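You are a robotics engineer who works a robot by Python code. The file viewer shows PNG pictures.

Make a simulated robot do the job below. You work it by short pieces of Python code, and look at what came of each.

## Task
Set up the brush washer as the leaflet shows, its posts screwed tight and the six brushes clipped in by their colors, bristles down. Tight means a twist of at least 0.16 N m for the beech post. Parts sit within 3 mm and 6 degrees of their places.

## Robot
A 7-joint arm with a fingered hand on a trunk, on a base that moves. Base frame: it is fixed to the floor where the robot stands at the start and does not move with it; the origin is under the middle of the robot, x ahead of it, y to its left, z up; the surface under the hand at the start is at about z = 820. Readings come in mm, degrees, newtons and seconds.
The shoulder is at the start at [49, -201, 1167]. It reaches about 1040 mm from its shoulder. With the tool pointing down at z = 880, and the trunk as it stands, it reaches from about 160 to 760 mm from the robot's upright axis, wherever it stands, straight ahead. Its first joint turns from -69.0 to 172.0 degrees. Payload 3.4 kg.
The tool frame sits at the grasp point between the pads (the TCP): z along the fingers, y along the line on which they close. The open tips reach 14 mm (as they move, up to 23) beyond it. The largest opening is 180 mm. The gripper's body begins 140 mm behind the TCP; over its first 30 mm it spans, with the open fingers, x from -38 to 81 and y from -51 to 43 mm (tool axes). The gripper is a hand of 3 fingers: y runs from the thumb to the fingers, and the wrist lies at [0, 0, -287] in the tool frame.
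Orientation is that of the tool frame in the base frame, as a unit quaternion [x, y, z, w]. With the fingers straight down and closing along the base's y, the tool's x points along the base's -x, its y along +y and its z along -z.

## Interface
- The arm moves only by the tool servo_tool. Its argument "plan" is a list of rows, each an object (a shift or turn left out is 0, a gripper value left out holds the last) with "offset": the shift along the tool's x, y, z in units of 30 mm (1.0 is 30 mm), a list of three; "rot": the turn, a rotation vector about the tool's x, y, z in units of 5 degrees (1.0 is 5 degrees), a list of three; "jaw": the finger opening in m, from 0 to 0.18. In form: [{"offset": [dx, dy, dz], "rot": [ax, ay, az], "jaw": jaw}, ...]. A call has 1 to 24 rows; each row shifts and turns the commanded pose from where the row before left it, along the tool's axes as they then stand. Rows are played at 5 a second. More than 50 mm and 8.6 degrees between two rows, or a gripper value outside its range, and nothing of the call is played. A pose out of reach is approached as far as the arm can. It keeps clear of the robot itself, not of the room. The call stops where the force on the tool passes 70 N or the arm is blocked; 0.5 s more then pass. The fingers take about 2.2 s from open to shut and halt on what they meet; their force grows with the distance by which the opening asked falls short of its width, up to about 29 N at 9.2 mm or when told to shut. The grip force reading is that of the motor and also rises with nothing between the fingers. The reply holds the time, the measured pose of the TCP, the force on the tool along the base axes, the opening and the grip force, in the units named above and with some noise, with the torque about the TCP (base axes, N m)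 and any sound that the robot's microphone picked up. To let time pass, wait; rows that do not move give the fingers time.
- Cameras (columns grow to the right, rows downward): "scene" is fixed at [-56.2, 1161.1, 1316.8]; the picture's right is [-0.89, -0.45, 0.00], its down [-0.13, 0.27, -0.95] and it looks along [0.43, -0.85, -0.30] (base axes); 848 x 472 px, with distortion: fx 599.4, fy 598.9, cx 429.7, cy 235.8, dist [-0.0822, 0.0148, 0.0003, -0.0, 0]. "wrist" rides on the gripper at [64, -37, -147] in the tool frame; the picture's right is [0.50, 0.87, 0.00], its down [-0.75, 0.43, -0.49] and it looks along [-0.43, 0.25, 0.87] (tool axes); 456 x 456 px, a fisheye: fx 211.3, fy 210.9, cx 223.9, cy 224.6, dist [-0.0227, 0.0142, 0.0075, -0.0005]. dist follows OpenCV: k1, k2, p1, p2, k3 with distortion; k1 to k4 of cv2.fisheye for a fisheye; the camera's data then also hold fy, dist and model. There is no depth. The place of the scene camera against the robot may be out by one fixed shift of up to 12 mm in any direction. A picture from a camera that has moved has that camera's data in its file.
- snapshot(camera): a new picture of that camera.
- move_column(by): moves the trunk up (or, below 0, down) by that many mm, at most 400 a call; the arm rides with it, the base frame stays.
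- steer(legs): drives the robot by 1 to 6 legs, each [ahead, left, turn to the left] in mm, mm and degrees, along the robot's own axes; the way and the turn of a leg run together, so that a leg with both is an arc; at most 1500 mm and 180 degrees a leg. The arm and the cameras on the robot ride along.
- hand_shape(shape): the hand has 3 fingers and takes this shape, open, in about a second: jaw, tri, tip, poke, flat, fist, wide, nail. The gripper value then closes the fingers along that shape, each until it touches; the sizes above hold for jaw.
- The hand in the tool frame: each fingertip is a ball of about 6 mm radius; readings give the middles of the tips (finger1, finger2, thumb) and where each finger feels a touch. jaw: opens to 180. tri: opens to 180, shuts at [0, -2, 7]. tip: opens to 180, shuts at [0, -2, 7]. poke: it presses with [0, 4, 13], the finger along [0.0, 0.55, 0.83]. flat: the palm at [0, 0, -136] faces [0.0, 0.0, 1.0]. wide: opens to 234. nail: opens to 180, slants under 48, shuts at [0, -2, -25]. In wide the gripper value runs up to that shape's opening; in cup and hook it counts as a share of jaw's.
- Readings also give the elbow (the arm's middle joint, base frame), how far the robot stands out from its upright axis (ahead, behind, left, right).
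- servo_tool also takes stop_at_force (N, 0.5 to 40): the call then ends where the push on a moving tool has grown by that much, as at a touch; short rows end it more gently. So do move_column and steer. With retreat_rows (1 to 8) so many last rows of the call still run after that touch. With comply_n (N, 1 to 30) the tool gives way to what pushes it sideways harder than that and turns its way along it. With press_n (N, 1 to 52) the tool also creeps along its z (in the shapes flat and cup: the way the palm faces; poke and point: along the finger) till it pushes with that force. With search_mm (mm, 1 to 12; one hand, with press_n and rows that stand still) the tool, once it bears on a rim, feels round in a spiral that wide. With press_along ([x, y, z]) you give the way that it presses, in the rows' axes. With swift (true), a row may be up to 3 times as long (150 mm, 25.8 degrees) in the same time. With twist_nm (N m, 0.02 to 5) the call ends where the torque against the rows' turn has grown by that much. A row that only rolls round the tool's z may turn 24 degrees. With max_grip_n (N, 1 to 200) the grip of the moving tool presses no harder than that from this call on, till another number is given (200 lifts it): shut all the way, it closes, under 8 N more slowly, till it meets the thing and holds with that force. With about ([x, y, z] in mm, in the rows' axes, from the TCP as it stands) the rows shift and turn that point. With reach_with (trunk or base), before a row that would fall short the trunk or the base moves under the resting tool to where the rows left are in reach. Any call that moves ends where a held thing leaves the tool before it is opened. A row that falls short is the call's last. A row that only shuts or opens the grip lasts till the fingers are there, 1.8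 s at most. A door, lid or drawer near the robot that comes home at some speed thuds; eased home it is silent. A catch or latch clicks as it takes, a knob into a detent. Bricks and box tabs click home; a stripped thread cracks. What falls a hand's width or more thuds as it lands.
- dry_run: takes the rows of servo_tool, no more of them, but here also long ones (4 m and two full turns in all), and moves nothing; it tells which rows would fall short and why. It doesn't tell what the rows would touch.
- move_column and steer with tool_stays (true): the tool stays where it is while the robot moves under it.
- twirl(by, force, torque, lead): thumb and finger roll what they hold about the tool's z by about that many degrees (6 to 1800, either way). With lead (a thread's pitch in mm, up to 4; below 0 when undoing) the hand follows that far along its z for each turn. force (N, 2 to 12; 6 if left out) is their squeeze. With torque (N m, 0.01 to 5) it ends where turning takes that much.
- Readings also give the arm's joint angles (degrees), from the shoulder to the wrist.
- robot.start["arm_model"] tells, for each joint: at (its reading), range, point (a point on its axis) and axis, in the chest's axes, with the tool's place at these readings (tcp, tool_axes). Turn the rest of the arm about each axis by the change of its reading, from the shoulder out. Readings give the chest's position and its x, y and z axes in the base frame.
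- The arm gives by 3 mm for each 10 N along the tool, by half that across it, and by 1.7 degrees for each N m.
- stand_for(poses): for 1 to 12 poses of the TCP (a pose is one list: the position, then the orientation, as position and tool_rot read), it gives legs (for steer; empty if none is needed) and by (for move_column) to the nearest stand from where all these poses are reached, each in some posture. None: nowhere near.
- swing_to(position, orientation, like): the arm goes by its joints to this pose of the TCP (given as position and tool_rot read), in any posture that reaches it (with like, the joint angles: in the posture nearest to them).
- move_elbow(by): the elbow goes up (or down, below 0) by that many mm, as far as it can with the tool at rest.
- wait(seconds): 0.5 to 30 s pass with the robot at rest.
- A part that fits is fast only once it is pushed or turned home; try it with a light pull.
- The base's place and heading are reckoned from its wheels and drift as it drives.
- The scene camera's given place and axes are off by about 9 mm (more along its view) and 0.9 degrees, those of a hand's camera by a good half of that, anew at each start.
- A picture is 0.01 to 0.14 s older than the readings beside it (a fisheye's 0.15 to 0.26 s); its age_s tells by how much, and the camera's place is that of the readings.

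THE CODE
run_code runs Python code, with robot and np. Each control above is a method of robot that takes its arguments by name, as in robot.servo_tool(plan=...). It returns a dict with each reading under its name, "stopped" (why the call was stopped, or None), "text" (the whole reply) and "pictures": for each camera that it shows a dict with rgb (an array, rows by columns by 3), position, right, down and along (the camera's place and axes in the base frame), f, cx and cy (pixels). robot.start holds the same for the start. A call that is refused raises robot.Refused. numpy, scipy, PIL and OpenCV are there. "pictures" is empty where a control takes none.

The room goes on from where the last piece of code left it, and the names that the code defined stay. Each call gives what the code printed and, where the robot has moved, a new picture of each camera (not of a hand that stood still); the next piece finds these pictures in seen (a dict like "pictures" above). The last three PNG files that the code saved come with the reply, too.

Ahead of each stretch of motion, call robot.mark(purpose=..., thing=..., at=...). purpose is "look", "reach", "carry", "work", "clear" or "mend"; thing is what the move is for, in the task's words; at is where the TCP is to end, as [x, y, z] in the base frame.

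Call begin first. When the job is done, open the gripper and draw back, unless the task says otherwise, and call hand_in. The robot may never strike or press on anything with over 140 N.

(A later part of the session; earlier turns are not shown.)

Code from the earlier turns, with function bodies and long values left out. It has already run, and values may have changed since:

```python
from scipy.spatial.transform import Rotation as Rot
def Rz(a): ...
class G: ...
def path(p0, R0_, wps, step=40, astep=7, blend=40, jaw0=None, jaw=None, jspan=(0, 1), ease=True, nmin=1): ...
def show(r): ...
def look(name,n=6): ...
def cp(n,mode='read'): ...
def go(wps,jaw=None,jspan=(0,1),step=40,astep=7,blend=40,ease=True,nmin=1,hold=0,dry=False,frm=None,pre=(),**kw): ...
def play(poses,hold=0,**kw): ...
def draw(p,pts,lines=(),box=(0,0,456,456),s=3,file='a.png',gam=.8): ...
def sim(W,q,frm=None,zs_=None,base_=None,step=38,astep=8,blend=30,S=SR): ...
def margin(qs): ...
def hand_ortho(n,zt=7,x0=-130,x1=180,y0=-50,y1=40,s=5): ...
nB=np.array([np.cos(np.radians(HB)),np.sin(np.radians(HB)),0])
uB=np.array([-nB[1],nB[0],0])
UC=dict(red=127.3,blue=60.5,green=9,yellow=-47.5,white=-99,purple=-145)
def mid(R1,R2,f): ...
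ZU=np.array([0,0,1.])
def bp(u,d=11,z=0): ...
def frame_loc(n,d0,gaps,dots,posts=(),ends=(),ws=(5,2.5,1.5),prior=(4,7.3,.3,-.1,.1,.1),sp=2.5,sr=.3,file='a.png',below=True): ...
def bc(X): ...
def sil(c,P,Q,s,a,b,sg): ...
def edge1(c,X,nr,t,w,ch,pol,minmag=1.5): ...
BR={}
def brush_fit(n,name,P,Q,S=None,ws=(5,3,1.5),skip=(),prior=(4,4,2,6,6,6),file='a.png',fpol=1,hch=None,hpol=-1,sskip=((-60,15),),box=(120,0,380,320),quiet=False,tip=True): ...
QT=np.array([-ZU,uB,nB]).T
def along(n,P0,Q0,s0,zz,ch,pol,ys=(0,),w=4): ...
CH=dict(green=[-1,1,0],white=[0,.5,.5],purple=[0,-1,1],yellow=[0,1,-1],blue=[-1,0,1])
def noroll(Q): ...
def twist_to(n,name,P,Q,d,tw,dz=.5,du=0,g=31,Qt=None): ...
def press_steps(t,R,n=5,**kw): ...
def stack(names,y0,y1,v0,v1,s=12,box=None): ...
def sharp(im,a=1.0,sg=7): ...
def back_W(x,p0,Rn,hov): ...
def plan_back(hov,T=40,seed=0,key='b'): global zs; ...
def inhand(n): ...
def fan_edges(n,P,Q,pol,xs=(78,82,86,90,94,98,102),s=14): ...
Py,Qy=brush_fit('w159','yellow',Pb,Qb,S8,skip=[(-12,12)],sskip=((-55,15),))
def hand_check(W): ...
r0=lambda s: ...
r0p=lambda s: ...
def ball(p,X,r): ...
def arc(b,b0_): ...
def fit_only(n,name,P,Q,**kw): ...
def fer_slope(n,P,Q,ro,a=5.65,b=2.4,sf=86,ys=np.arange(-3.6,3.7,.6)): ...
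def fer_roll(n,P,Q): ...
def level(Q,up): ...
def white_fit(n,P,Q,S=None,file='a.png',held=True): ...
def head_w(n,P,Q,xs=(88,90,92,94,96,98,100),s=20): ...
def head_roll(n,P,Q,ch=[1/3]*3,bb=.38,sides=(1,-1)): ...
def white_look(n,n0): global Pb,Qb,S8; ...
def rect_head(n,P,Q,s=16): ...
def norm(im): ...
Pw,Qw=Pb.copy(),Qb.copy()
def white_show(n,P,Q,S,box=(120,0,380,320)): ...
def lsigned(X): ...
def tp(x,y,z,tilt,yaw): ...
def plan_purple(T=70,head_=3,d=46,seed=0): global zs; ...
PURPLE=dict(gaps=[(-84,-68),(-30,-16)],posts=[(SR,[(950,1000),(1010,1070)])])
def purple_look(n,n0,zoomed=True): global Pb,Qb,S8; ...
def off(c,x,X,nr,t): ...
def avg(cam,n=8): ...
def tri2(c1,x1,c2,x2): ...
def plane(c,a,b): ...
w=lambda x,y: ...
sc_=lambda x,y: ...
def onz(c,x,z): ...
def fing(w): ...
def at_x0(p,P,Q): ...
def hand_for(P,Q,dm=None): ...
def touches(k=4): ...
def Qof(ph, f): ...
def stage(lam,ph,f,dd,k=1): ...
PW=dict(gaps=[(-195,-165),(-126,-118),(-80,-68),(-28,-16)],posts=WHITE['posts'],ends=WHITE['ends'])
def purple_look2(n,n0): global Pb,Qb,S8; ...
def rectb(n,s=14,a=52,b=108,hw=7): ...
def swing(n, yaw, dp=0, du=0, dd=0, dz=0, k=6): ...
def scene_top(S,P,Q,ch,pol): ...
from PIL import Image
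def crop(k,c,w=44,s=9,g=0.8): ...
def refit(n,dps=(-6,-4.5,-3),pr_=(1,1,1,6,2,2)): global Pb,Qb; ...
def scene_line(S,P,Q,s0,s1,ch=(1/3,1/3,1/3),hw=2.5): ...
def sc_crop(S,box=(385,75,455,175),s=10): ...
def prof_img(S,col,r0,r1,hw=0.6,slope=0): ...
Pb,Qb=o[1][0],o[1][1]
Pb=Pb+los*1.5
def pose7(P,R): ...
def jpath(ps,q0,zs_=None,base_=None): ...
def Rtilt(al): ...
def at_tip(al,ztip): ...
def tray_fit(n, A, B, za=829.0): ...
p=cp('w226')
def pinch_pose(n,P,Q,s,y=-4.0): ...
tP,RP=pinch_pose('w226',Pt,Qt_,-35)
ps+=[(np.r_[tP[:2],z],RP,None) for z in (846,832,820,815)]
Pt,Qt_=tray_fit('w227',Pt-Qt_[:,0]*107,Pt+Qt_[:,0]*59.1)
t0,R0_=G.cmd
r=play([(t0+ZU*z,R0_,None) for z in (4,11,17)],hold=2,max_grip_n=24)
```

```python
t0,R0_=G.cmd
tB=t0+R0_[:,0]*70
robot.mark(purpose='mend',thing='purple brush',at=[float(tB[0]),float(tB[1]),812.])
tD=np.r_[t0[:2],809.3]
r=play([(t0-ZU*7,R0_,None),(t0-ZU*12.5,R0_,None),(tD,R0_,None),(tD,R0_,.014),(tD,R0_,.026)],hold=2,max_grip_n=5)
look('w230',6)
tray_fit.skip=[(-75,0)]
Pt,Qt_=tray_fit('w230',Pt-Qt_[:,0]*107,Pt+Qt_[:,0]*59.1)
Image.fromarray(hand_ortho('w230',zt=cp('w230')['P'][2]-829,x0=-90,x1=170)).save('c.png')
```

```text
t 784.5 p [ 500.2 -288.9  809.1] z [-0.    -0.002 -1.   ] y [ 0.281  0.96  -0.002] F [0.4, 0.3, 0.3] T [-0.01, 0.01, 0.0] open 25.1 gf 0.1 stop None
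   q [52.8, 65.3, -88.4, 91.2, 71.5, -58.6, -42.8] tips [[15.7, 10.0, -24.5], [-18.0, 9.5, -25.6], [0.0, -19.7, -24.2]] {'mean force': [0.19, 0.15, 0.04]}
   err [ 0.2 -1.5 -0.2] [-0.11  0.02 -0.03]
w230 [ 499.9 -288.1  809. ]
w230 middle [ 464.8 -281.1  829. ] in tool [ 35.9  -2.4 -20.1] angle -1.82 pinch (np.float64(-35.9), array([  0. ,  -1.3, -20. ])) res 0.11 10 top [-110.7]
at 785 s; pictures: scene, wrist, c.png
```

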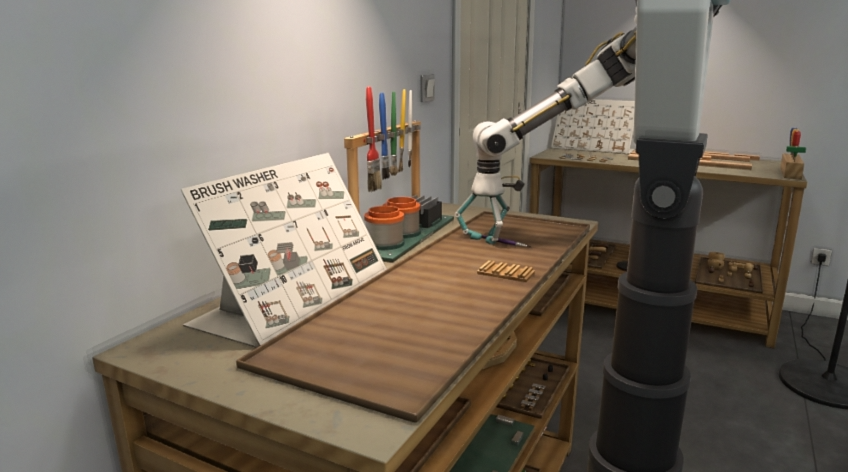

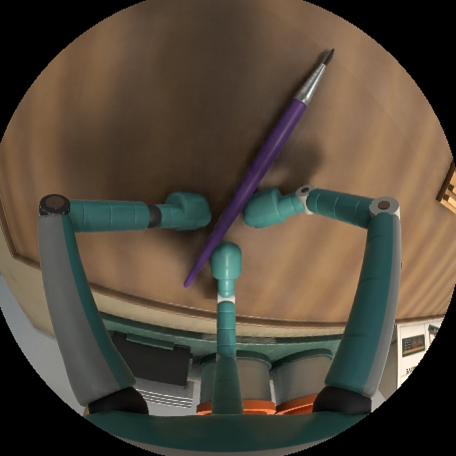

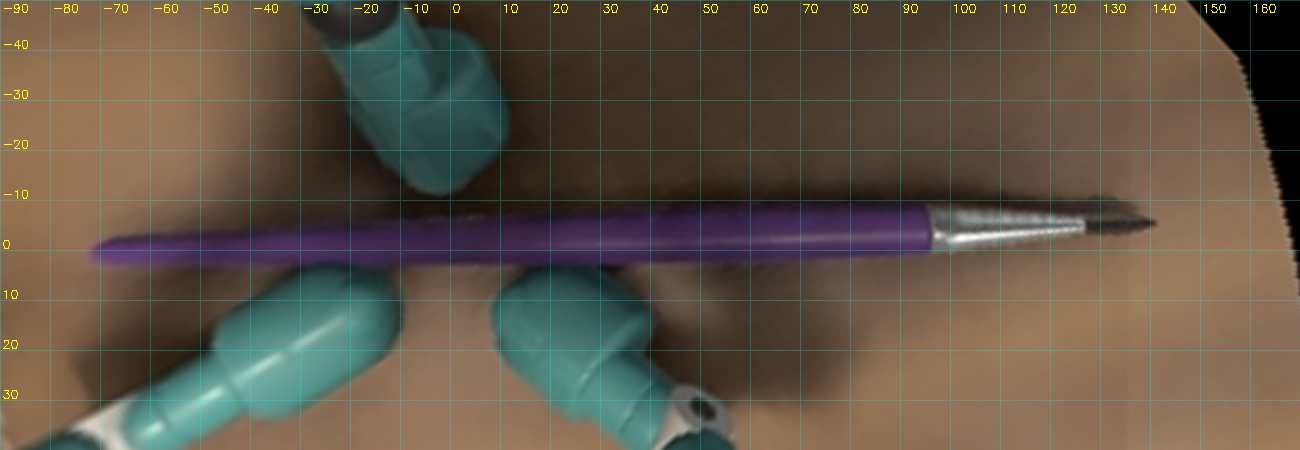

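```python
tP,RP=pinch_pose('w230',Pt,Qt_,35.5)
t0,R0_=G.cmd
t1=t0+R0_[:,1]*1.8+ZU*4
ps=[(t1,R0_,None)]+path(t1,R0_,[(np.r_[(t1[:2]+tP[:2])/2,820.],mid(R0_,RP,.5)),(np.r_[tP[:2],814.5],RP)],step=22,astep=7,blend=15)
robot.mark(purpose='reach',thing='purple brush',at=[float(tP[0]),float(tP[1]),807.])
r=play(ps,hold=1)
look('w231',8)
tray_fit.skip=[(0,75)]
Pt,Qt_=tray_fit('w231',Pt-Qt_[:,0]*107,Pt+Qt_[:,0]*59.1)
Image.fromarray(hand_ortho('w231',zt=cp('w231')['P'][2]-829,x0=-160,x1=100)).save('c.png')
```

```text
t 786.2 p [ 433.2 -267.9  813.7] z [ 0.001 -0.004 -1.   ] y [ 0.254  0.967 -0.004] F [0.7, 0.0, -0.1] T [-0.01, 0.0, 0.04] open 25.1 gf 0.1 stop None
   q [48.4, 73.0, -89.4, 105.1, 64.3, -56.5, -35.2] tips [[15.7, 10.0, -24.5], [-18.0, 9.5, -25.6], [0.0, -19.7, -24.2]] {}
   err [ 1.8  0.4 -0.8] [-0.24 -0.08 -0.19]
w231 [ 432.8 -266.9  814. ]
w231 middle [ 465.  -279.1  829. ] in tool [-33.9  -2.7 -15.2] angle -0.56 pinch (np.float64(33.9), array([  0. ,  -3.1, -15.2])) res 0.08 12 top [-110.7]
at 786 s; pictures: scene, wrist, c.png
```

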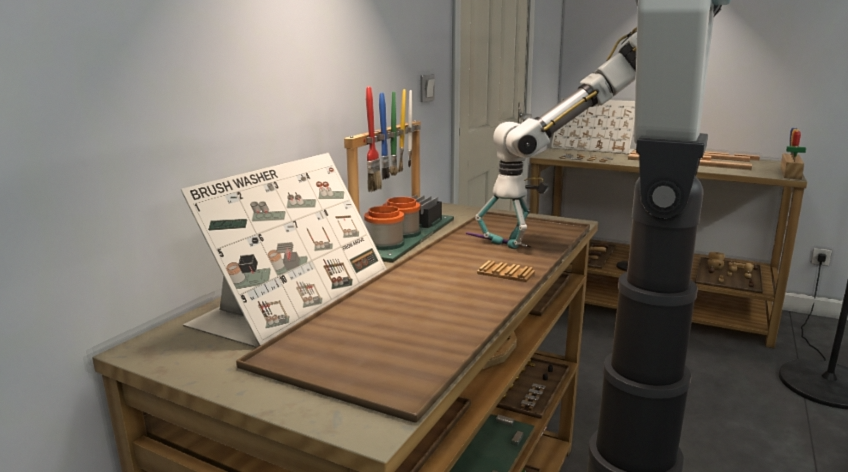

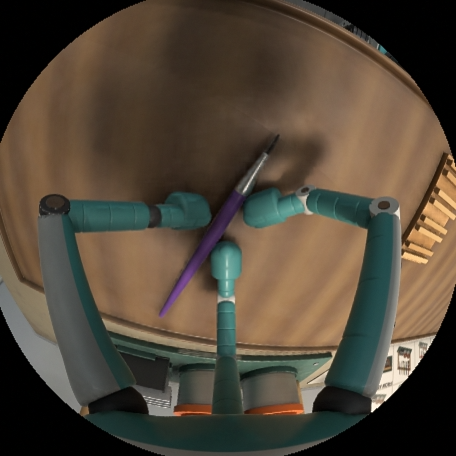

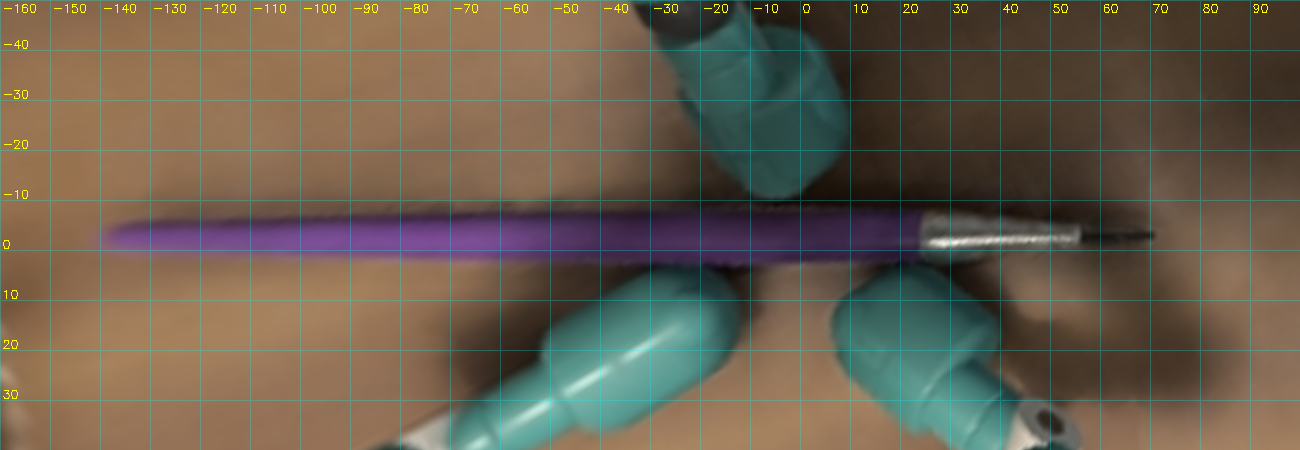

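```python
t0,R0_=G.cmd
t0=t0+R0_[:,0]*1.0+R0_[:,1]*0.7
r=play([(t0-ZU*z,R0_,j) for z,j in ((3,.023),(5.5,None),(7.5,None),(9,None),(10.5,None),(12,None))],stop_at_force=2.5)
print(r['stopped'],r['force'])
if r['stopped'] or r['force'][2]>2:
    r=robot.servo_tool(plan=[{'jaw':0.0},{},{},{}],max_grip_n=12,press_n=3);show(r);G.last=r;G.jaw=0.0
    G.cmd=(np.r_[t0[:2],r['position'][2]],R0_)
look('w232',10)
Image.fromarray(hand_ortho('w232',zt=cp('w232')['P'][2]-830,x0=-160,x1=100)).save('c.png')
```

```text
t 787.6 p [ 429.9 -268.2  808. ] z [ 0.001 -0.004 -1.   ] y [ 0.256  0.967 -0.004] F [0.5, 0.0, 0.4] T [-0.03, 0.0, 0.02] open 23.1 gf 0.2 stop stopped in row 5: the force on the tool changed by as much as was asked; the commanded pose now lies on the row's line, as far along as the tool got
   q [47.8, 72.6, -89.4, 104.7, 63.8, -56.0, -34.9] tips [[15.2, 8.9, -24.6], [-16.5, 9.2, -24.9], [-0.7, -17.6, -24.6]] {'touch': [None, None, [1.0, -17.5, -16.9]]}
   err [-0.8 -0.8  0. ] [-0.24 -0.08 -0.3 ]
stopped in row 5: the force on the tool changed by as much as was asked; the commanded pose now lies on the row's line, as far along as the tool got [0.5, 0.0, 0.4]
t 789.8 p [ 432.  -269.5  805.1] z [ 0.003 -0.004 -1.   ] y [ 0.254  0.967 -0.003] F [0.3, -0.1, 2.7] T [-0.02, 0.0, -0.01] open 11.4 gf 11.5 stop None
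   q [47.6, 72.4, -89.4, 104.4, 63.7, -55.7, -34.9] tips [[4.5, 6.1, -26.8], [-6.5, 5.4, -27.4], [-0.6, -11.8, -27.5]] {'mean force': [0.47, -0.49, 3.13], 'touch': [[4.2, 2.8, -26.0], [-4.8, 3.3, -26.4], [-0.4, -9.6, -25.1]]}
w232 [ 431.8 -267.4  806. ]
at 790 s; pictures: scene, wrist, c.png
```

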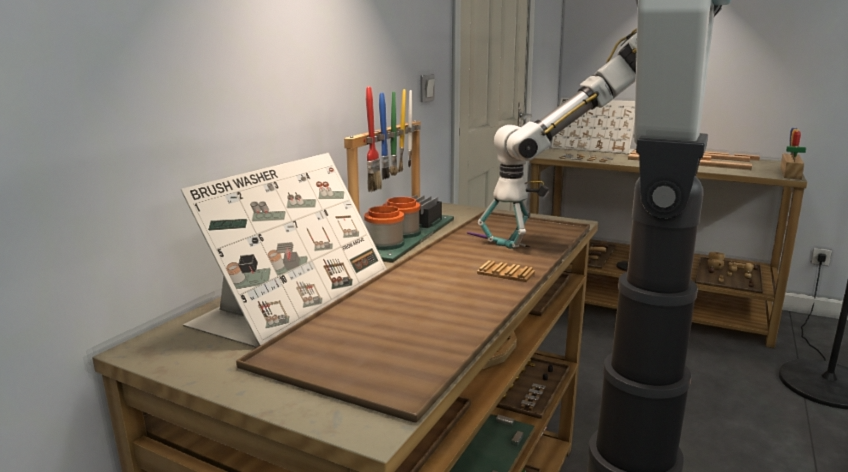

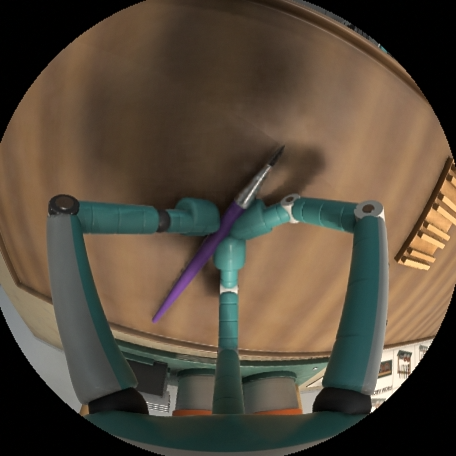

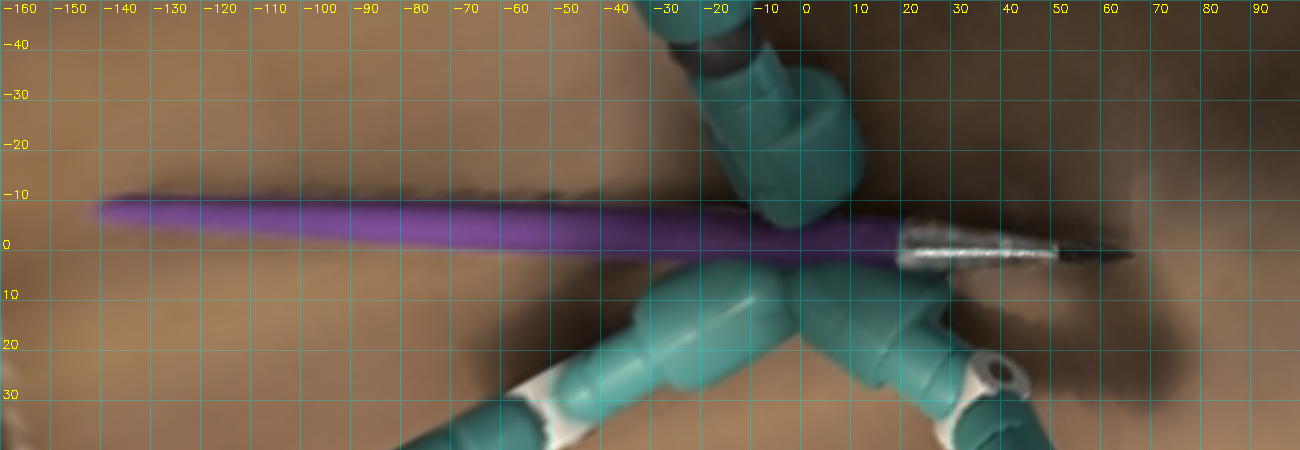

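```python
t0,R0_=G.cmd
robot.mark(purpose='carry',thing='purple brush',at=[float(t0[0]),float(t0[1]),826.])
r=play([(t0+ZU*z,R0_,None) for z in (5,13,21)],hold=3,max_grip_n=26)
look('w233',10)
p=cp('w233')
Image.fromarray(hand_ortho('w233',zt=-26,x0=-160,x1=100)).save('c.png')
print(PURPLE, PW)
```

```text
t 791.1 p [ 431.  -268.4  825.8] z [ 0.001 -0.004 -1.   ] y [ 0.254  0.967 -0.004] F [0.1, 0.2, 0.2] T [-0.03, 0.0, 0.0] open 10.0 gf 26.2 stop None
   q [48.5, 74.2, -88.5, 106.9, 64.6, -57.6, -35.0] tips [[4.5, 4.6, -27.7], [-4.5, 5.9, -27.4], [0.3, -10.7, -26.6]] {'mean force': [0.16, 0.17, 0.28], 'touch': [[1.2, 4.6, -25.0], [-1.9, 3.9, -25.4], [0.2, -7.7, -27.0]]}
   err [ 0.3 -1.  -0.3] [-0.24 -0.08 -0.19]
w233 [ 430.1 -267.4  825. ]
{'gaps': [(-84, -68), (-30, -16)], 'posts': [(array([ 782.2, -403.4]), [(950, 1000), (1010, 1070)])]} {'gaps': [(-196, -162)], 'posts': [(array([ 782.2, -403.4]), [(1010, 1075)])], 'ends': (-1,)}
at 791 s; pictures: scene, wrist, c.png
```

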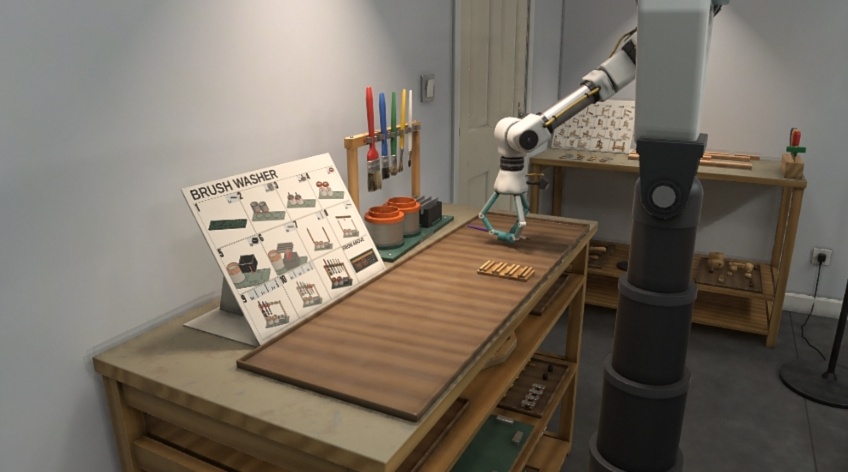

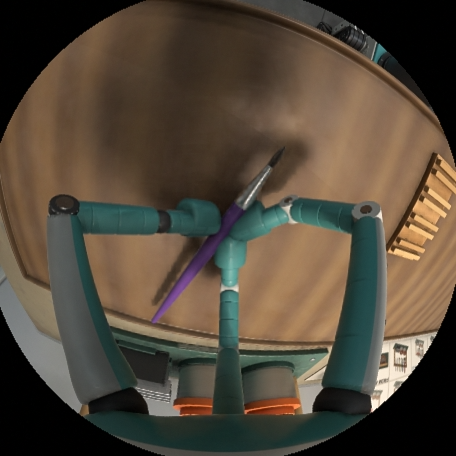

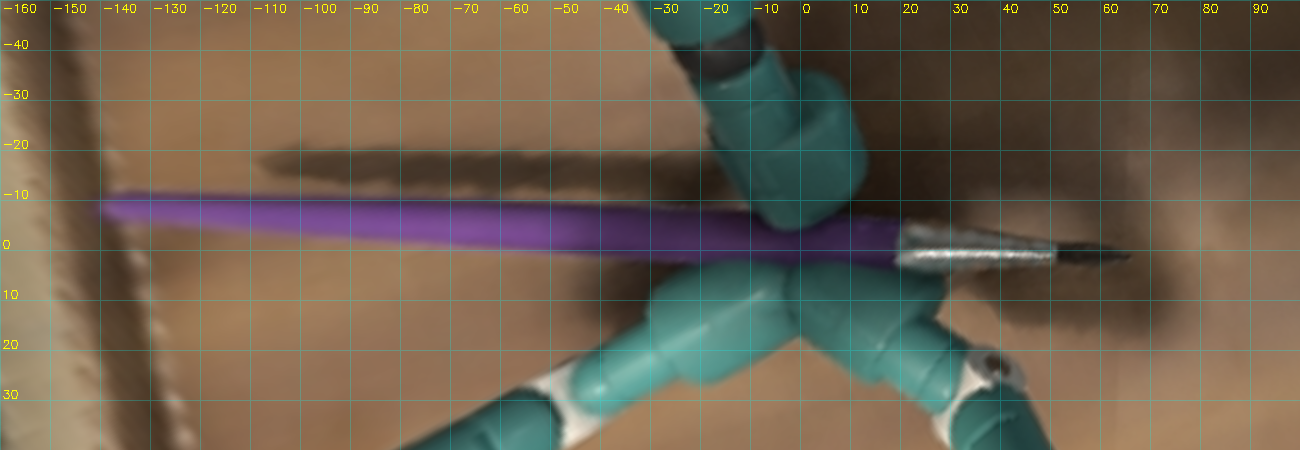

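```python
xh=np.array([1,.042,-.02]);xh/=np.linalg.norm(xh);yh=np.cross([0,0,1.],xh);yh/=np.linalg.norm(yh)
oQ2=np.stack([xh,yh,np.cross(xh,yh)],1);oP2=np.array([-38,-3.5,-25.2])
print(QT.round(3))
def clip_pose(d,yaw,dz=-2.2,du=0,dm=np.array([4.0,6.2,0.4])):
    Q=Rz(yaw)@QT;R_=Q@oQ2.T
    return bp(UC['purple']+du,d,dz)-R_@oP2-dm,R_
tC,RC=clip_pose(46,-10)
print(tC,RC.round(3))
t0,R0_=G.cmd
WC=[(t0+[10,-4,55],mid(R0_,RC,.07)),(np.array([560,-322,1000.]),mid(R0_,RC,.6)),(tC-nB*55,RC),(tC,RC)]
ps,qs,e=sim(WC,G.last['joint angles'],step=38,astep=7.5)
for a,q in zip(ps,qs[1:]): print(a[0].round(),np.round(bc(a[0]+a[1]@(oP2-oQ2[:,0]*107))),(a[0]+a[1]@(oP2+oQ2[:,0]*104)).round(),q.round())
print(e,margin(qs))
go(WC,step=38,astep=7.5,blend=30,dry=True)
```

```text
[[-0.    -0.072  0.997]
 [-0.     0.997  0.072]
 [-1.     0.     0.   ]]
[ 755.4967706  -374.04456017 1058.59766374] [[ 0.016  0.103  0.995]
 [-0.044  0.994 -0.103]
 [-0.999 -0.042  0.02 ]]
[ 434. -269.  846.] [ -79.  203. -224.] [ 370. -252.  871.] [ 49.  76. -88. 109.  64. -57. -35.]
[ 443. -273.  878.] [ -81.  197. -179.] [ 377. -255.  897.] [ 50.  80. -87. 114.  60. -55. -32.]
[ 459. -279.  900.] [ -86.  187. -142.] [ 391. -263.  910.] [ 49.  83. -87. 117.  52. -51. -29.]
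[ 477. -287.  918.] [ -91.  177. -107.] [ 408. -271.  919.] [ 47.  86. -87. 119.  42. -45. -23.]
[ 495. -295.  935.] [-96. 169. -74.] [ 426. -279.  928.] [ 45.  88. -88. 119.  30. -40. -15.]
[ 513. -302.  953.] [-101.  163.  -42.] [ 445. -288.  937.] [ 44.  89. -89. 118.  16. -35.  -5.]
[ 531. -310.  971.] [-105.  159.  -12.] [ 466. -297.  946.] [ 42.  90. -90. 115.  -0. -31.   8.]
[ 549. -317.  989.] [-109.  156.   17.] [ 487. -306.  956.] [ 42.  90. -90. 111. -18. -29.  23.]
[ 572. -327. 1004.] [-114.  150.   40.] [ 514. -317.  963.] [ 41.  88. -90. 105. -35. -28.  38.]
[ 599. -338. 1016.] [-122.  140.   59.] [ 547. -330.  968.] [ 41.  86. -89.  98. -50. -30.  52.]
[ 627. -349. 1028.] [-130.  130.   74.] [ 581. -343.  974.] [ 41.  82. -87.  91. -62. -32.  63.]
[ 655. -360. 1040.] [-138.  120.   88.] [ 617. -356.  980.] [ 41.  78. -86.  83. -73. -36.  73.]
[ 683. -371. 1051.] [-146.  111.   99.] [ 652. -369.  987.] [ 42.  74. -85.  74. -81. -41.  81.]
[ 715. -376. 1058.] [-151.   90.  104.] [ 689. -375.  992.] [ 44.  68. -85.  66. -86. -42.  86.]
[ 743. -375. 1059.] [-151.   63.  104.] [ 717. -374.  992.] [ 46.  65. -85.  61. -89. -40.  88.]
[ 755. -374. 1059.] [-151.   50.  104.] [ 729. -373.  992.] [ 47.  63. -85.  58. -90. -39.  89.]
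0.29823535826629904 [107.  57.  57.  25.  74.  57.  83.]
16 every row is in reach
at 791 s; pictures: scene, wrist
```

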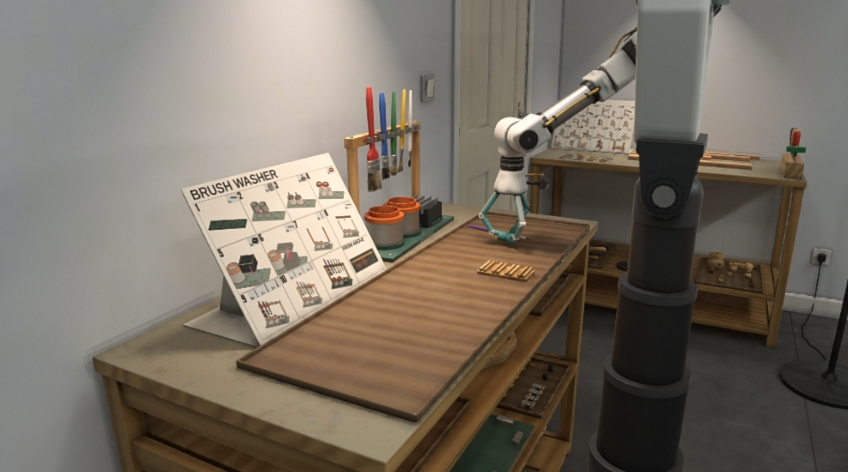

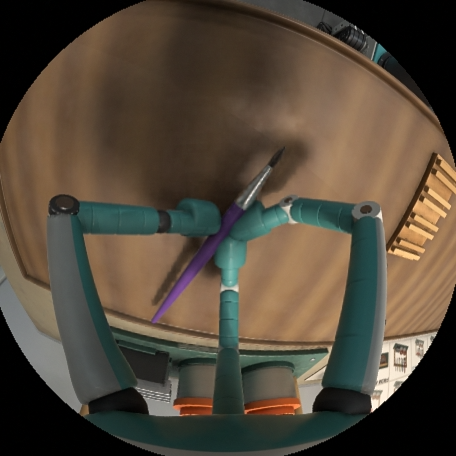

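```python
robot.mark(purpose='carry',thing='purple brush',at=[float(x) for x in tC])
r=go(WC,step=38,astep=7.5,blend=30,hold=2)
print(r.get('heard'))
look('w234',16);S8=avg('scene',16)
G.oP,G.oQ=oP2.copy(),oQ2.copy()
purple_look('w234','w185')
print('at pinch',at_x0(cp('w234'),Pb,Qb))
```

```text
t 795.0 p [ 754.8 -374.4 1058.1] z [ 0.994 -0.104  0.024] y [ 0.105  0.993 -0.044] F [-0.7, -0.1, -0.9] T [-0.04, -0.02, -0.02] open 9.9 gf 26.2 stop None
   q [46.2, 63.9, -83.5, 59.6, -89.2, -39.6, 86.9] tips [[4.5, 4.6, -27.7], [-5.8, 4.6, -27.9], [0.3, -10.7, -26.6]] {'mean force': [-0.07, 0.04, -0.29], 'touch': [[1.0, 3.2, -24.3], [-2.0, 4.2, -24.3], [0.2, -8.7, -27.2]]}
   err [-0.7 -0.4 -0.5] [-0.14 -0.19 -0.09]
None
w234 [ 756.1 -373.6 1056.8]
w234 D [ 3.81  5.65  1.04 -0.15  0.07  0.14  0.06  0.2 ] 6 22 0 med 0.07 dots []
white ferrule end [nan nan nan] white end [106.2 106.  106.1] yellow ferrule top [44.7 44.9 44.6]
w234 purple in hand [-36.8  -4.2 -27.3] [-0.1  2.3  1.3] | du,d,dz [-1.1 48.5 -3.9] roll,pitch,tilt [ 9.9  1.1 -1.4] bias [ 0.09 -0.    1.2   2.24  0.  ] n 66 med 0.08
at pinch (np.float64(36.8), array([  0. ,  -3.3, -28.8]))
at 795 s; pictures: scene, wrist, a.png, b.png
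```

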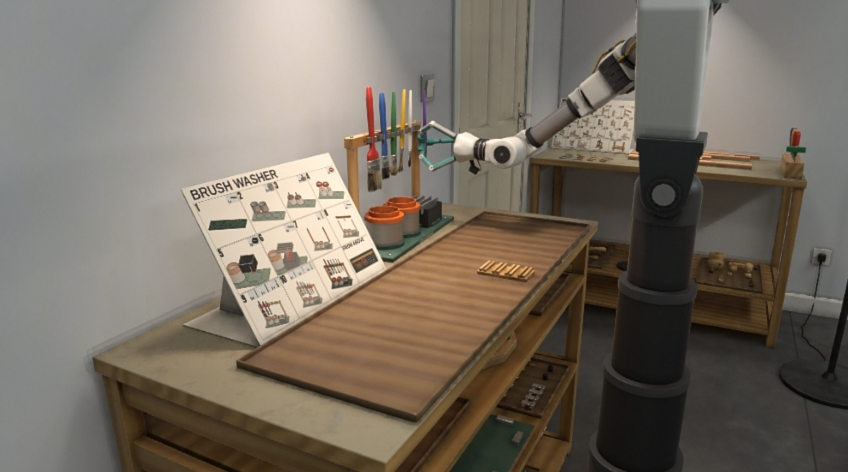

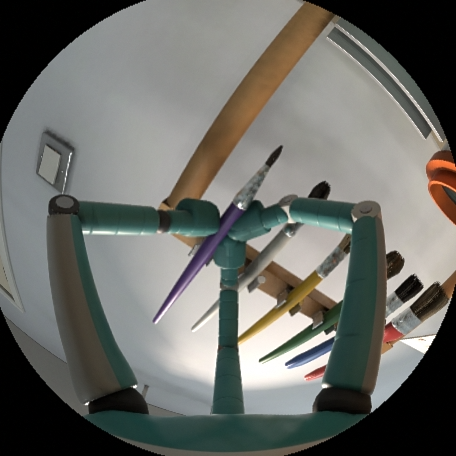

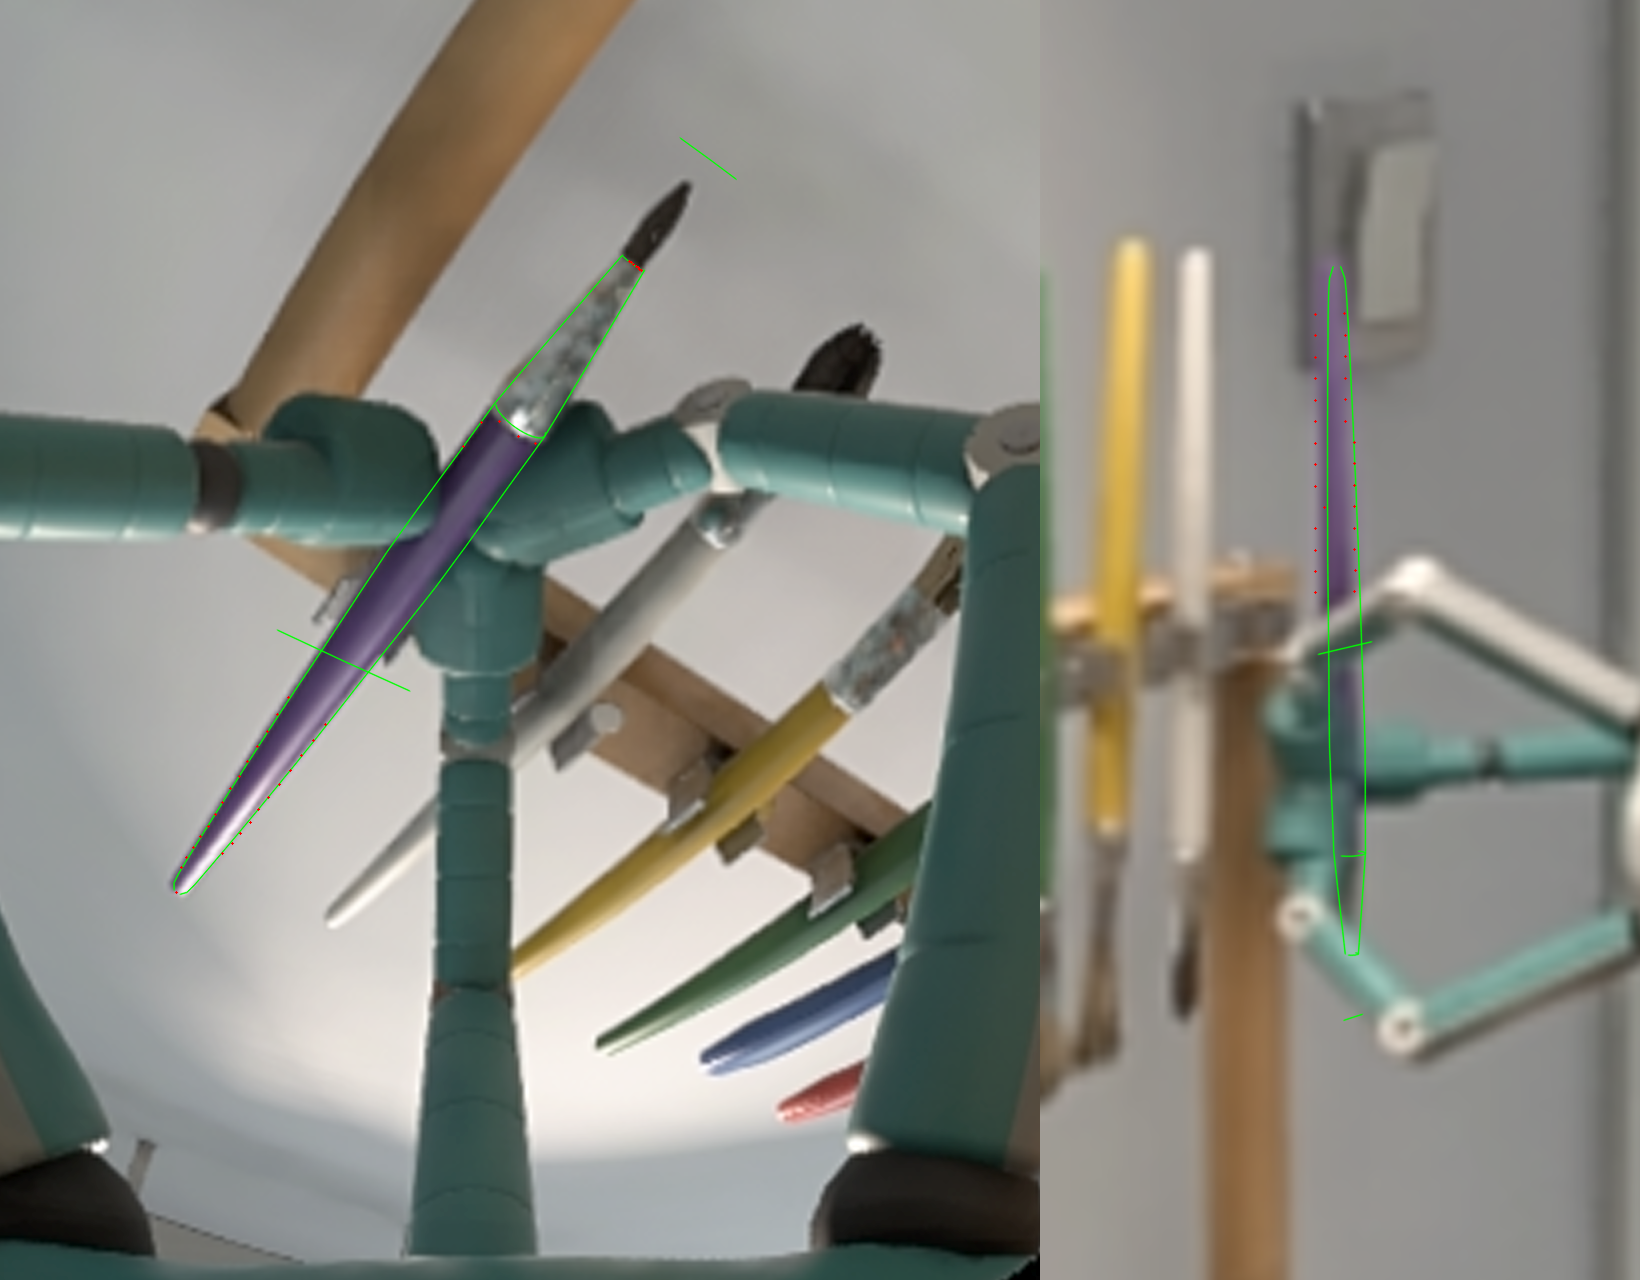

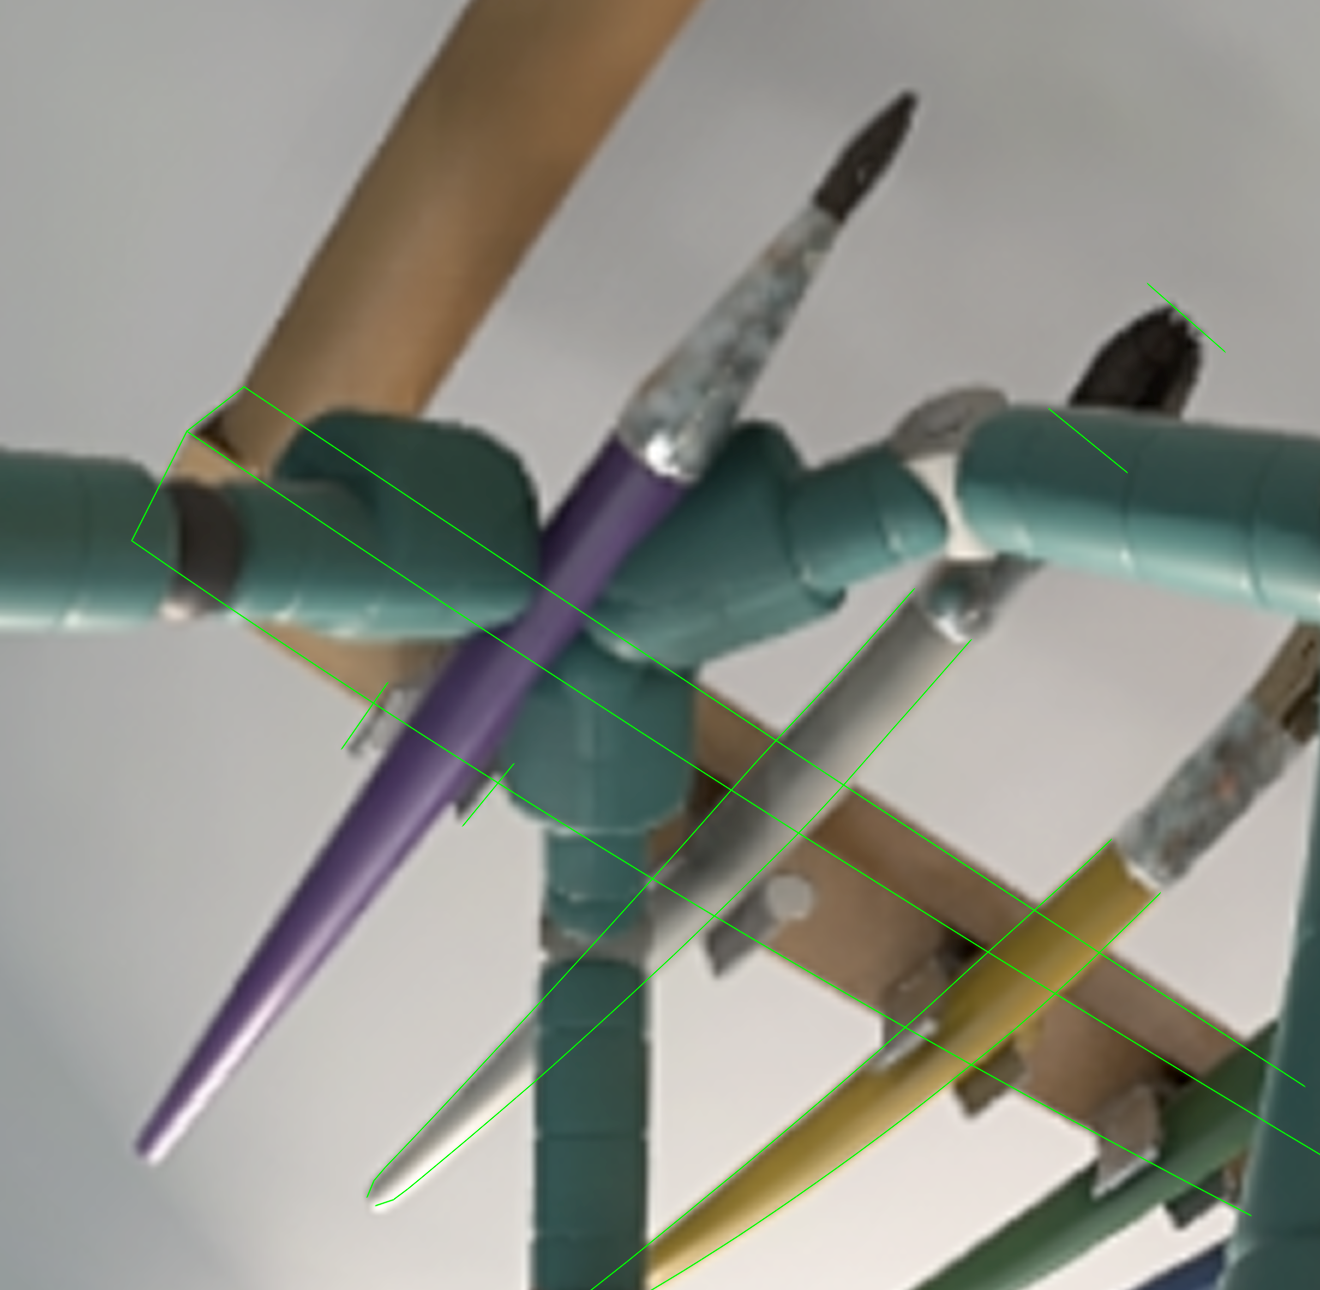

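```python
oP2,oQ2=G.oP.copy(),G.oQ.copy();Pk,Qk=Pb.copy(),Qb.copy()
NK=dict(skip=[(10,48,-1),(-10,58,1)],sskip=((-15,80),),box=(110,100,370,420))
def wfit(n,oP,oQ,zp=None,file=None,its=2):
    p=cp(n);P,Q=p['P']+p['R']@oP,p['R']@oQ
    for i in range(its): P,Q=brush_fit(n,'purple',P,Q,None,file=file,quiet=True,**NK)
    s_,a=at_x0(p,P,Q)
    if zp is not None:
        los=(P+Q[:,0]*s_)-p['position'];los/=los@p['R'][:,2]
        k=(zp-a[2]);c_=p['position'];f=1+k/(a[2]+147);P=c_+(P+Q[:,0]*88.4-c_)*f-Q[:,0]*88.4
    ang=np.degrees([-Q[:,0]@nB,Q[:,0]@uB])
    print(n,'pinch',s_,a,'du,d,dz',np.round(bc(P)-np.array([UC['purple'],0,0]),2),'tip out/left deg',ang.round(1),'white end',along(n,Pw,Qw,106,0,[1/3]*3,1,(-1,0,1)),'yel',along(n,Py,Qy,44.6,-5.5,CH['yellow'],-1,(-2,-1,0)))
    return P,Q
for n in ('w186','w187','w188','w189','w190','w191','w192','w193','w194','w195'):
    best_=None
    pit={'w186':0,'w187':-2,'w188':-3,'w189':-3,'w190':-4,'w191':-5,'w192':-6,'w193':-6,'w194':-6,'w195':-6}[n]
    d_=Rot.from_rotvec([0,np.radians(pit),0]).as_matrix()
    Q0=d_@np.eye(3);P0=np.array([0,-3.7,-26.5])-Q0[:,0]*37
    try: wfit(n,P0,Q0,zp=-26.5,its=3)
    except Exception as e: print(n,e)
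_=wfit('w234',oP2,oQ2,zp=-26.5)
```

```text
w186 pinch 35.5 [  0.   -4.3 -30.5] du,d,dz [ 1.55 35.35  0.6 ] tip out/left deg [ 0.4 -0.4] white end [105.7 105.8 105.8] yel [44.5 44.8 45. ]
w187 pinch 35.5 [  0.   -4.3 -30.4] du,d,dz [ 0.19 20.99 -0.8 ] tip out/left deg [-0.3 -0.5] white end [105.5 105.9 105.9] yel [44.7 44.7 44.5]
w188 pinch 35.8 [  0.   -4.  -30.1] du,d,dz [ 0.15 21.52 -1.96] tip out/left deg [-4.6  0.3] white end [105.5 105.7 105.8] yel [44.3 44.3 44.1]
w189 pinch 36.0 [  0.   -3.7 -30.8] du,d,dz [ 0.62 21.16 -1.73] tip out/left deg [-1.5  1.1] white end [106.  106.2 106.3] yel [45.4 45.1 45. ]
w190 pinch 36.0 [  0.   -4.1 -30.9] du,d,dz [ 0.54 20.28 -0.57] tip out/left deg [0.5 0.8] white end [106.3 106.3 106.4] yel [44.6 44.5 44.4]
w191 pinch 36.0 [  0.   -3.8 -30.8] du,d,dz [ 0.64 19.32  0.03] tip out/left deg [-1.5 -0.6] white end [105.9 105.8 106.2] yel [44.9 45.  45.1]
w192 pinch 36.1 [  0.   -4.  -30.8] du,d,dz [ 0.67 19.66 -1.51] tip out/left deg [-0.1 -0.8] white end [106.1 106.2 106.2] yel [44.7 44.7 44.6]
w193 pinch 36.1 [  0.   -4.1 -30.8] du,d,dz [ 0.69 19.86 -3.64] tip out/left deg [-0.3 -0.4] white end [106.2 106.2 106.3] yel [44.8 44.6 44.6]
w194 pinch 36.0 [  0.   -4.2 -31.2] du,d,dz [ 1.18 34.68 -2.77] tip out/left deg [ 3. -0.] white end [106.6 106.5 106.3] yel [45.  45.  44.7]
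w195 pinch 36.0 [  0.   -4.1 -31.2] du,d,dz [ 1.09 20.34 -2.01] tip out/left deg [ 1.7 -0.1] white end [105.8 105.9 105.7] yel [45.5 45.5 45.4]
w234 pinch 36.3 [  0.   -4.4 -32.1] du,d,dz [-0.75 45.57 -3.94] tip out/left deg [ 2.4 -1.4] white end [106.2 106.  106.1] yel [44.7 44.9 44.6]
at 795 s; pictures: none, as the robot has not moved
```

```python
def aim(n,P,Q,du,d,dz,out=2.0,left=0.,yaw=0.,k=4):
    p=cp(n);t0,R0_=G.cmd;C=t0+(P-p['P'])
    xt=-ZU-nB*np.tan(np.radians(out))+uB*np.tan(np.radians(left));xt/=np.linalg.norm(xt)
    w=np.cross(Q[:,0],xt);sh=bp(UC['purple']+du,d,dz)-P;o=[]
    for f in np.linspace(0,1,k+1)[1:]:
        d_=Rot.from_rotvec(ZU*np.radians(yaw*f)).as_matrix()@Rot.from_rotvec(w*f).as_matrix()
        o.append((C+d_@(t0-C)+sh*f,d_@R0_,None))
    return o
def nlook(n,n0,file='a.png'):
    global Pb,Qb,oP2,oQ2
    look(n,16)
    frame_loc(n,G.D[n0],PURPLE['gaps'],[],posts=PURPLE['posts'],ends=(),file=None,sp=1.2)
    Pb,Qb=wfit(n,oP2,oQ2,zp=-26.5,its=3);p=cp(n)
    oP2,oQ2=p['R'].T@(Pb-p['P']),p['R'].T@Qb
    rw=lambda s:np.interp(s,BR['white']['s'],BR['white']['a']);rp=lambda s:np.interp(s,BR['purple']['s'],BR['purple']['a'])
    L=[[sil(p,P,Q,s,r(s),r(s),sg)[0] for s in np.linspace(a,b,30)] for P,Q,r,a,b in((Pw,Qw,rw,-109,56),(Pb,Qb,rp,-107,88.4)) for sg in(1,-1)]
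    L+=[[bp(u,d,z) for u in np.linspace(-200,60,30)] for d,z in((11,11),(11,-11),(-11,-11))]
    L+=[[bp(UC['purple']+sg*10.2,30,z) for z in(-7,7)] for sg in(1,-1)]
    draw(p,[],L,box=(130,130,350,345),s=5,file=file)
Pb,Qb=wfit('w234',oP2,oQ2,zp=-26.5)
p=cp('w234');oP2,oQ2=p['R'].T@(Pb-p['P']),p['R'].T@Qb
ps=aim('w234',Pb,Qb,0.9,36.5,-2.4,out=2.2,k=4)
robot.mark(purpose='carry',thing='purple brush',at=[float(x) for x in ps[-1][0]+nB*16])
r=play(ps,hold=2,stop_at_force=3.5)
nlook('w235','w234')
```

```text
w234 pinch 36.3 [  0.   -4.4 -32.1] du,d,dz [-0.75 45.57 -3.94] tip out/left deg [ 2.4 -1.4] white end [106.2 106.  106.1] yel [44.7 44.9 44.6]
t 796.5 p [ 764.4 -371.7 1059.1] z [ 0.995 -0.099  0.021] y [ 0.099  0.995 -0.024] F [-0.2, -0.2, 0.5] T [0.01, 0.02, -0.02] open 9.9 gf 25.8 stop None
   q [47.1, 62.7, -83.3, 58.3, -89.6, -38.5, 88.3] tips [[4.5, 4.6, -27.7], [-5.8, 4.6, -27.9], [0.3, -10.7, -26.6]] {'mean force': [0.1, 0.26, -0.42], 'touch': [[2.3, 2.8, -24.8], [-1.2, 4.5, -25.7], [0.6, -8.6, -27.4]]}
   err [-0.1 -0.8 -1.1] [-0.37 -0.03  0.3 ]
w235 [ 765.8 -372.2 1058.2]
w235 D [ 4.05  5.95  0.7  -0.07  0.03  0.13  0.    0.26] 6 21 0 med 0.13 dots []
w235 pinch 36.3 [  0.   -4.3 -32.2] du,d,dz [ 0.13 35.62 -3.09] tip out/left deg [ 2.3 -0.1] white end [106.3 106.4 106.3] yel [44.6 44.3 44.5]
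at 796 s; pictures: scene, wrist, a.png
```

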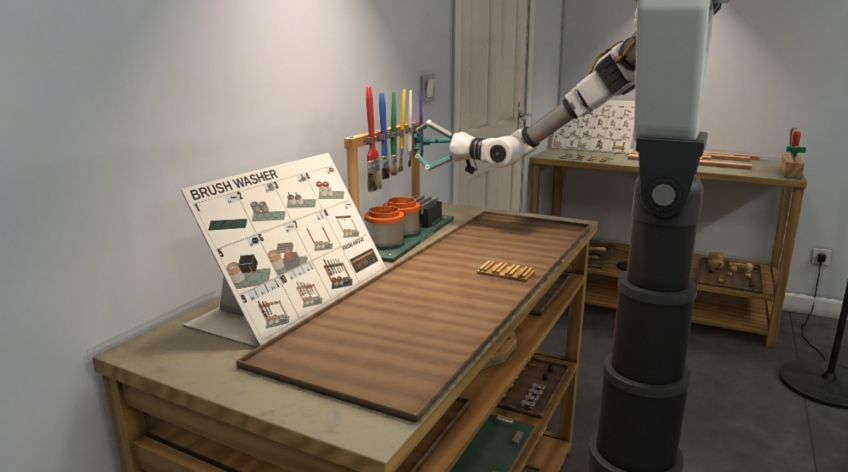

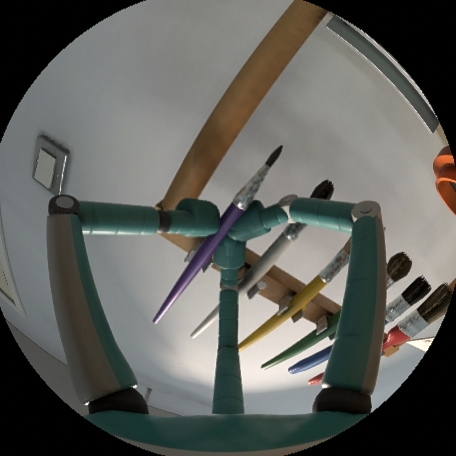

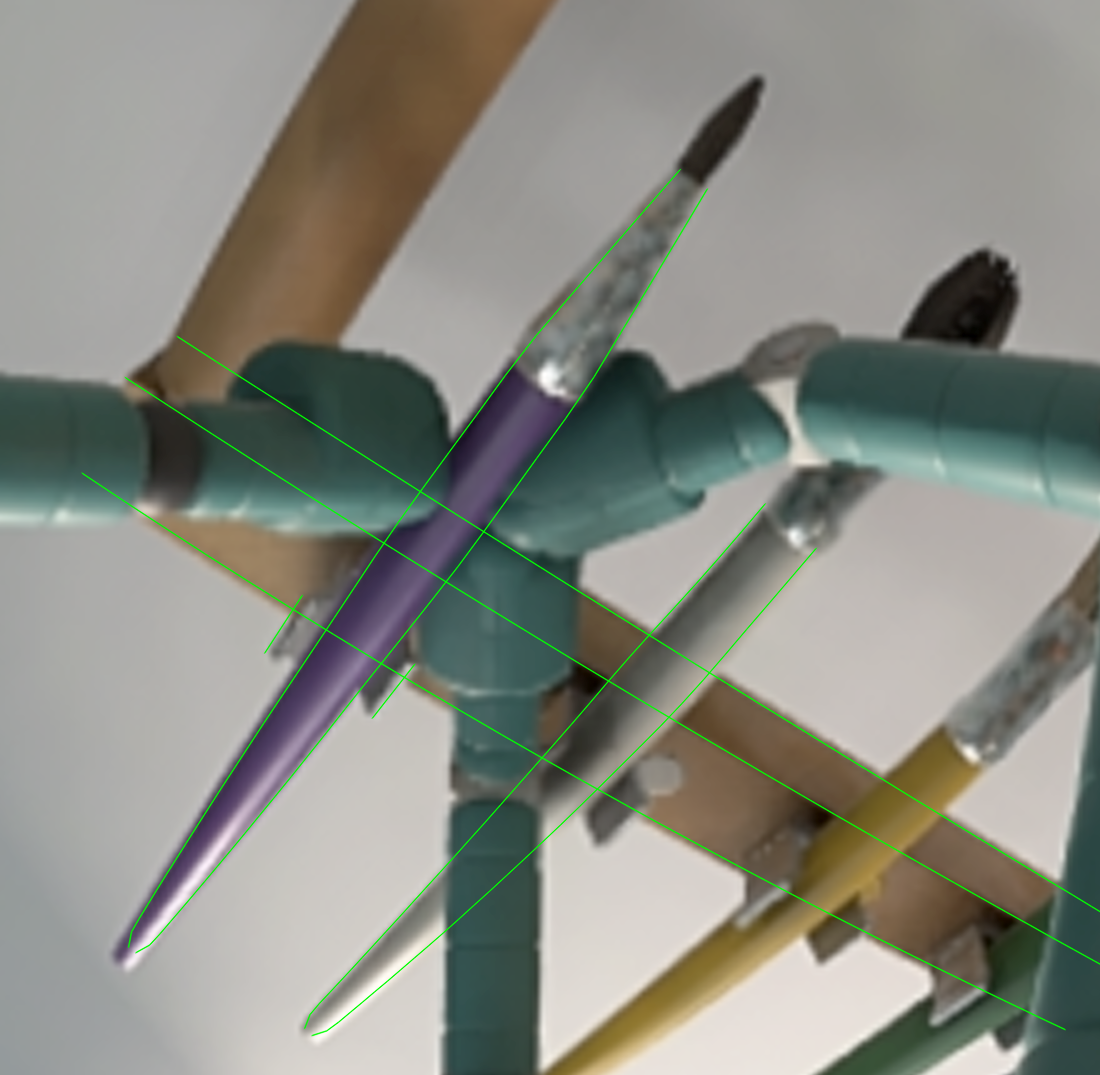

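```python
t0,R0_=G.cmd
t0=t0+uB*0.5+ZU*0.7
ps=[(t0+nB*s,R0_,None) for s in (3,6.5,9.5,12,13.7,15,16.1,17.0)]
robot.mark(purpose='work',thing='purple brush',at=[float(x) for x in ps[-1][0]])
r=play(ps,hold=2,stop_at_force=4)
print(r.get('heard'),r.get('mean force'))
nlook('w236','w235')
```

```text
t 798.1 p [ 774.  -372.6 1060.2] z [ 0.995 -0.099  0.021] y [ 0.099  0.995 -0.022] F [-1.5, -2.5, -0.8] T [0.08, -0.11, 0.11] open 10.0 gf 26.4 stop stopped in row 6: the force on the tool changed by as much as was asked; the commanded pose now lies on the row's line, as far along as the tool got
   q [48.0, 61.7, -83.4, 56.5, -90.8, -37.7, 89.7] tips [[4.5, 4.6, -27.7], [-5.8, 4.6, -27.9], [0.3, -10.7, -26.6]] {'touch': [[0.9, 3.7, -25.6], [-2.0, 3.5, -25.7], [-0.2, -8.9, -27.4]]}
   err [ 0.2 -2.9 -0.7] [-0.21 -0.04  0.3 ]
None None
w236 [ 772.3 -372.2 1059.5]
w236 D [ 4.53  5.76  0.08 -0.09  0.07  0.1   0.07  0.23] 5 21 0 med 0.1 dots []
w236 pinch 36.3 [  0.   -4.2 -31.9] du,d,dz [-0.72 28.19 -2.48] tip out/left deg [ 0.5 -0.8] white end [106.3 106.6 106.5] yel [44.9 44.7 44.7]
at 798 s; pictures: scene, wrist, a.png
```

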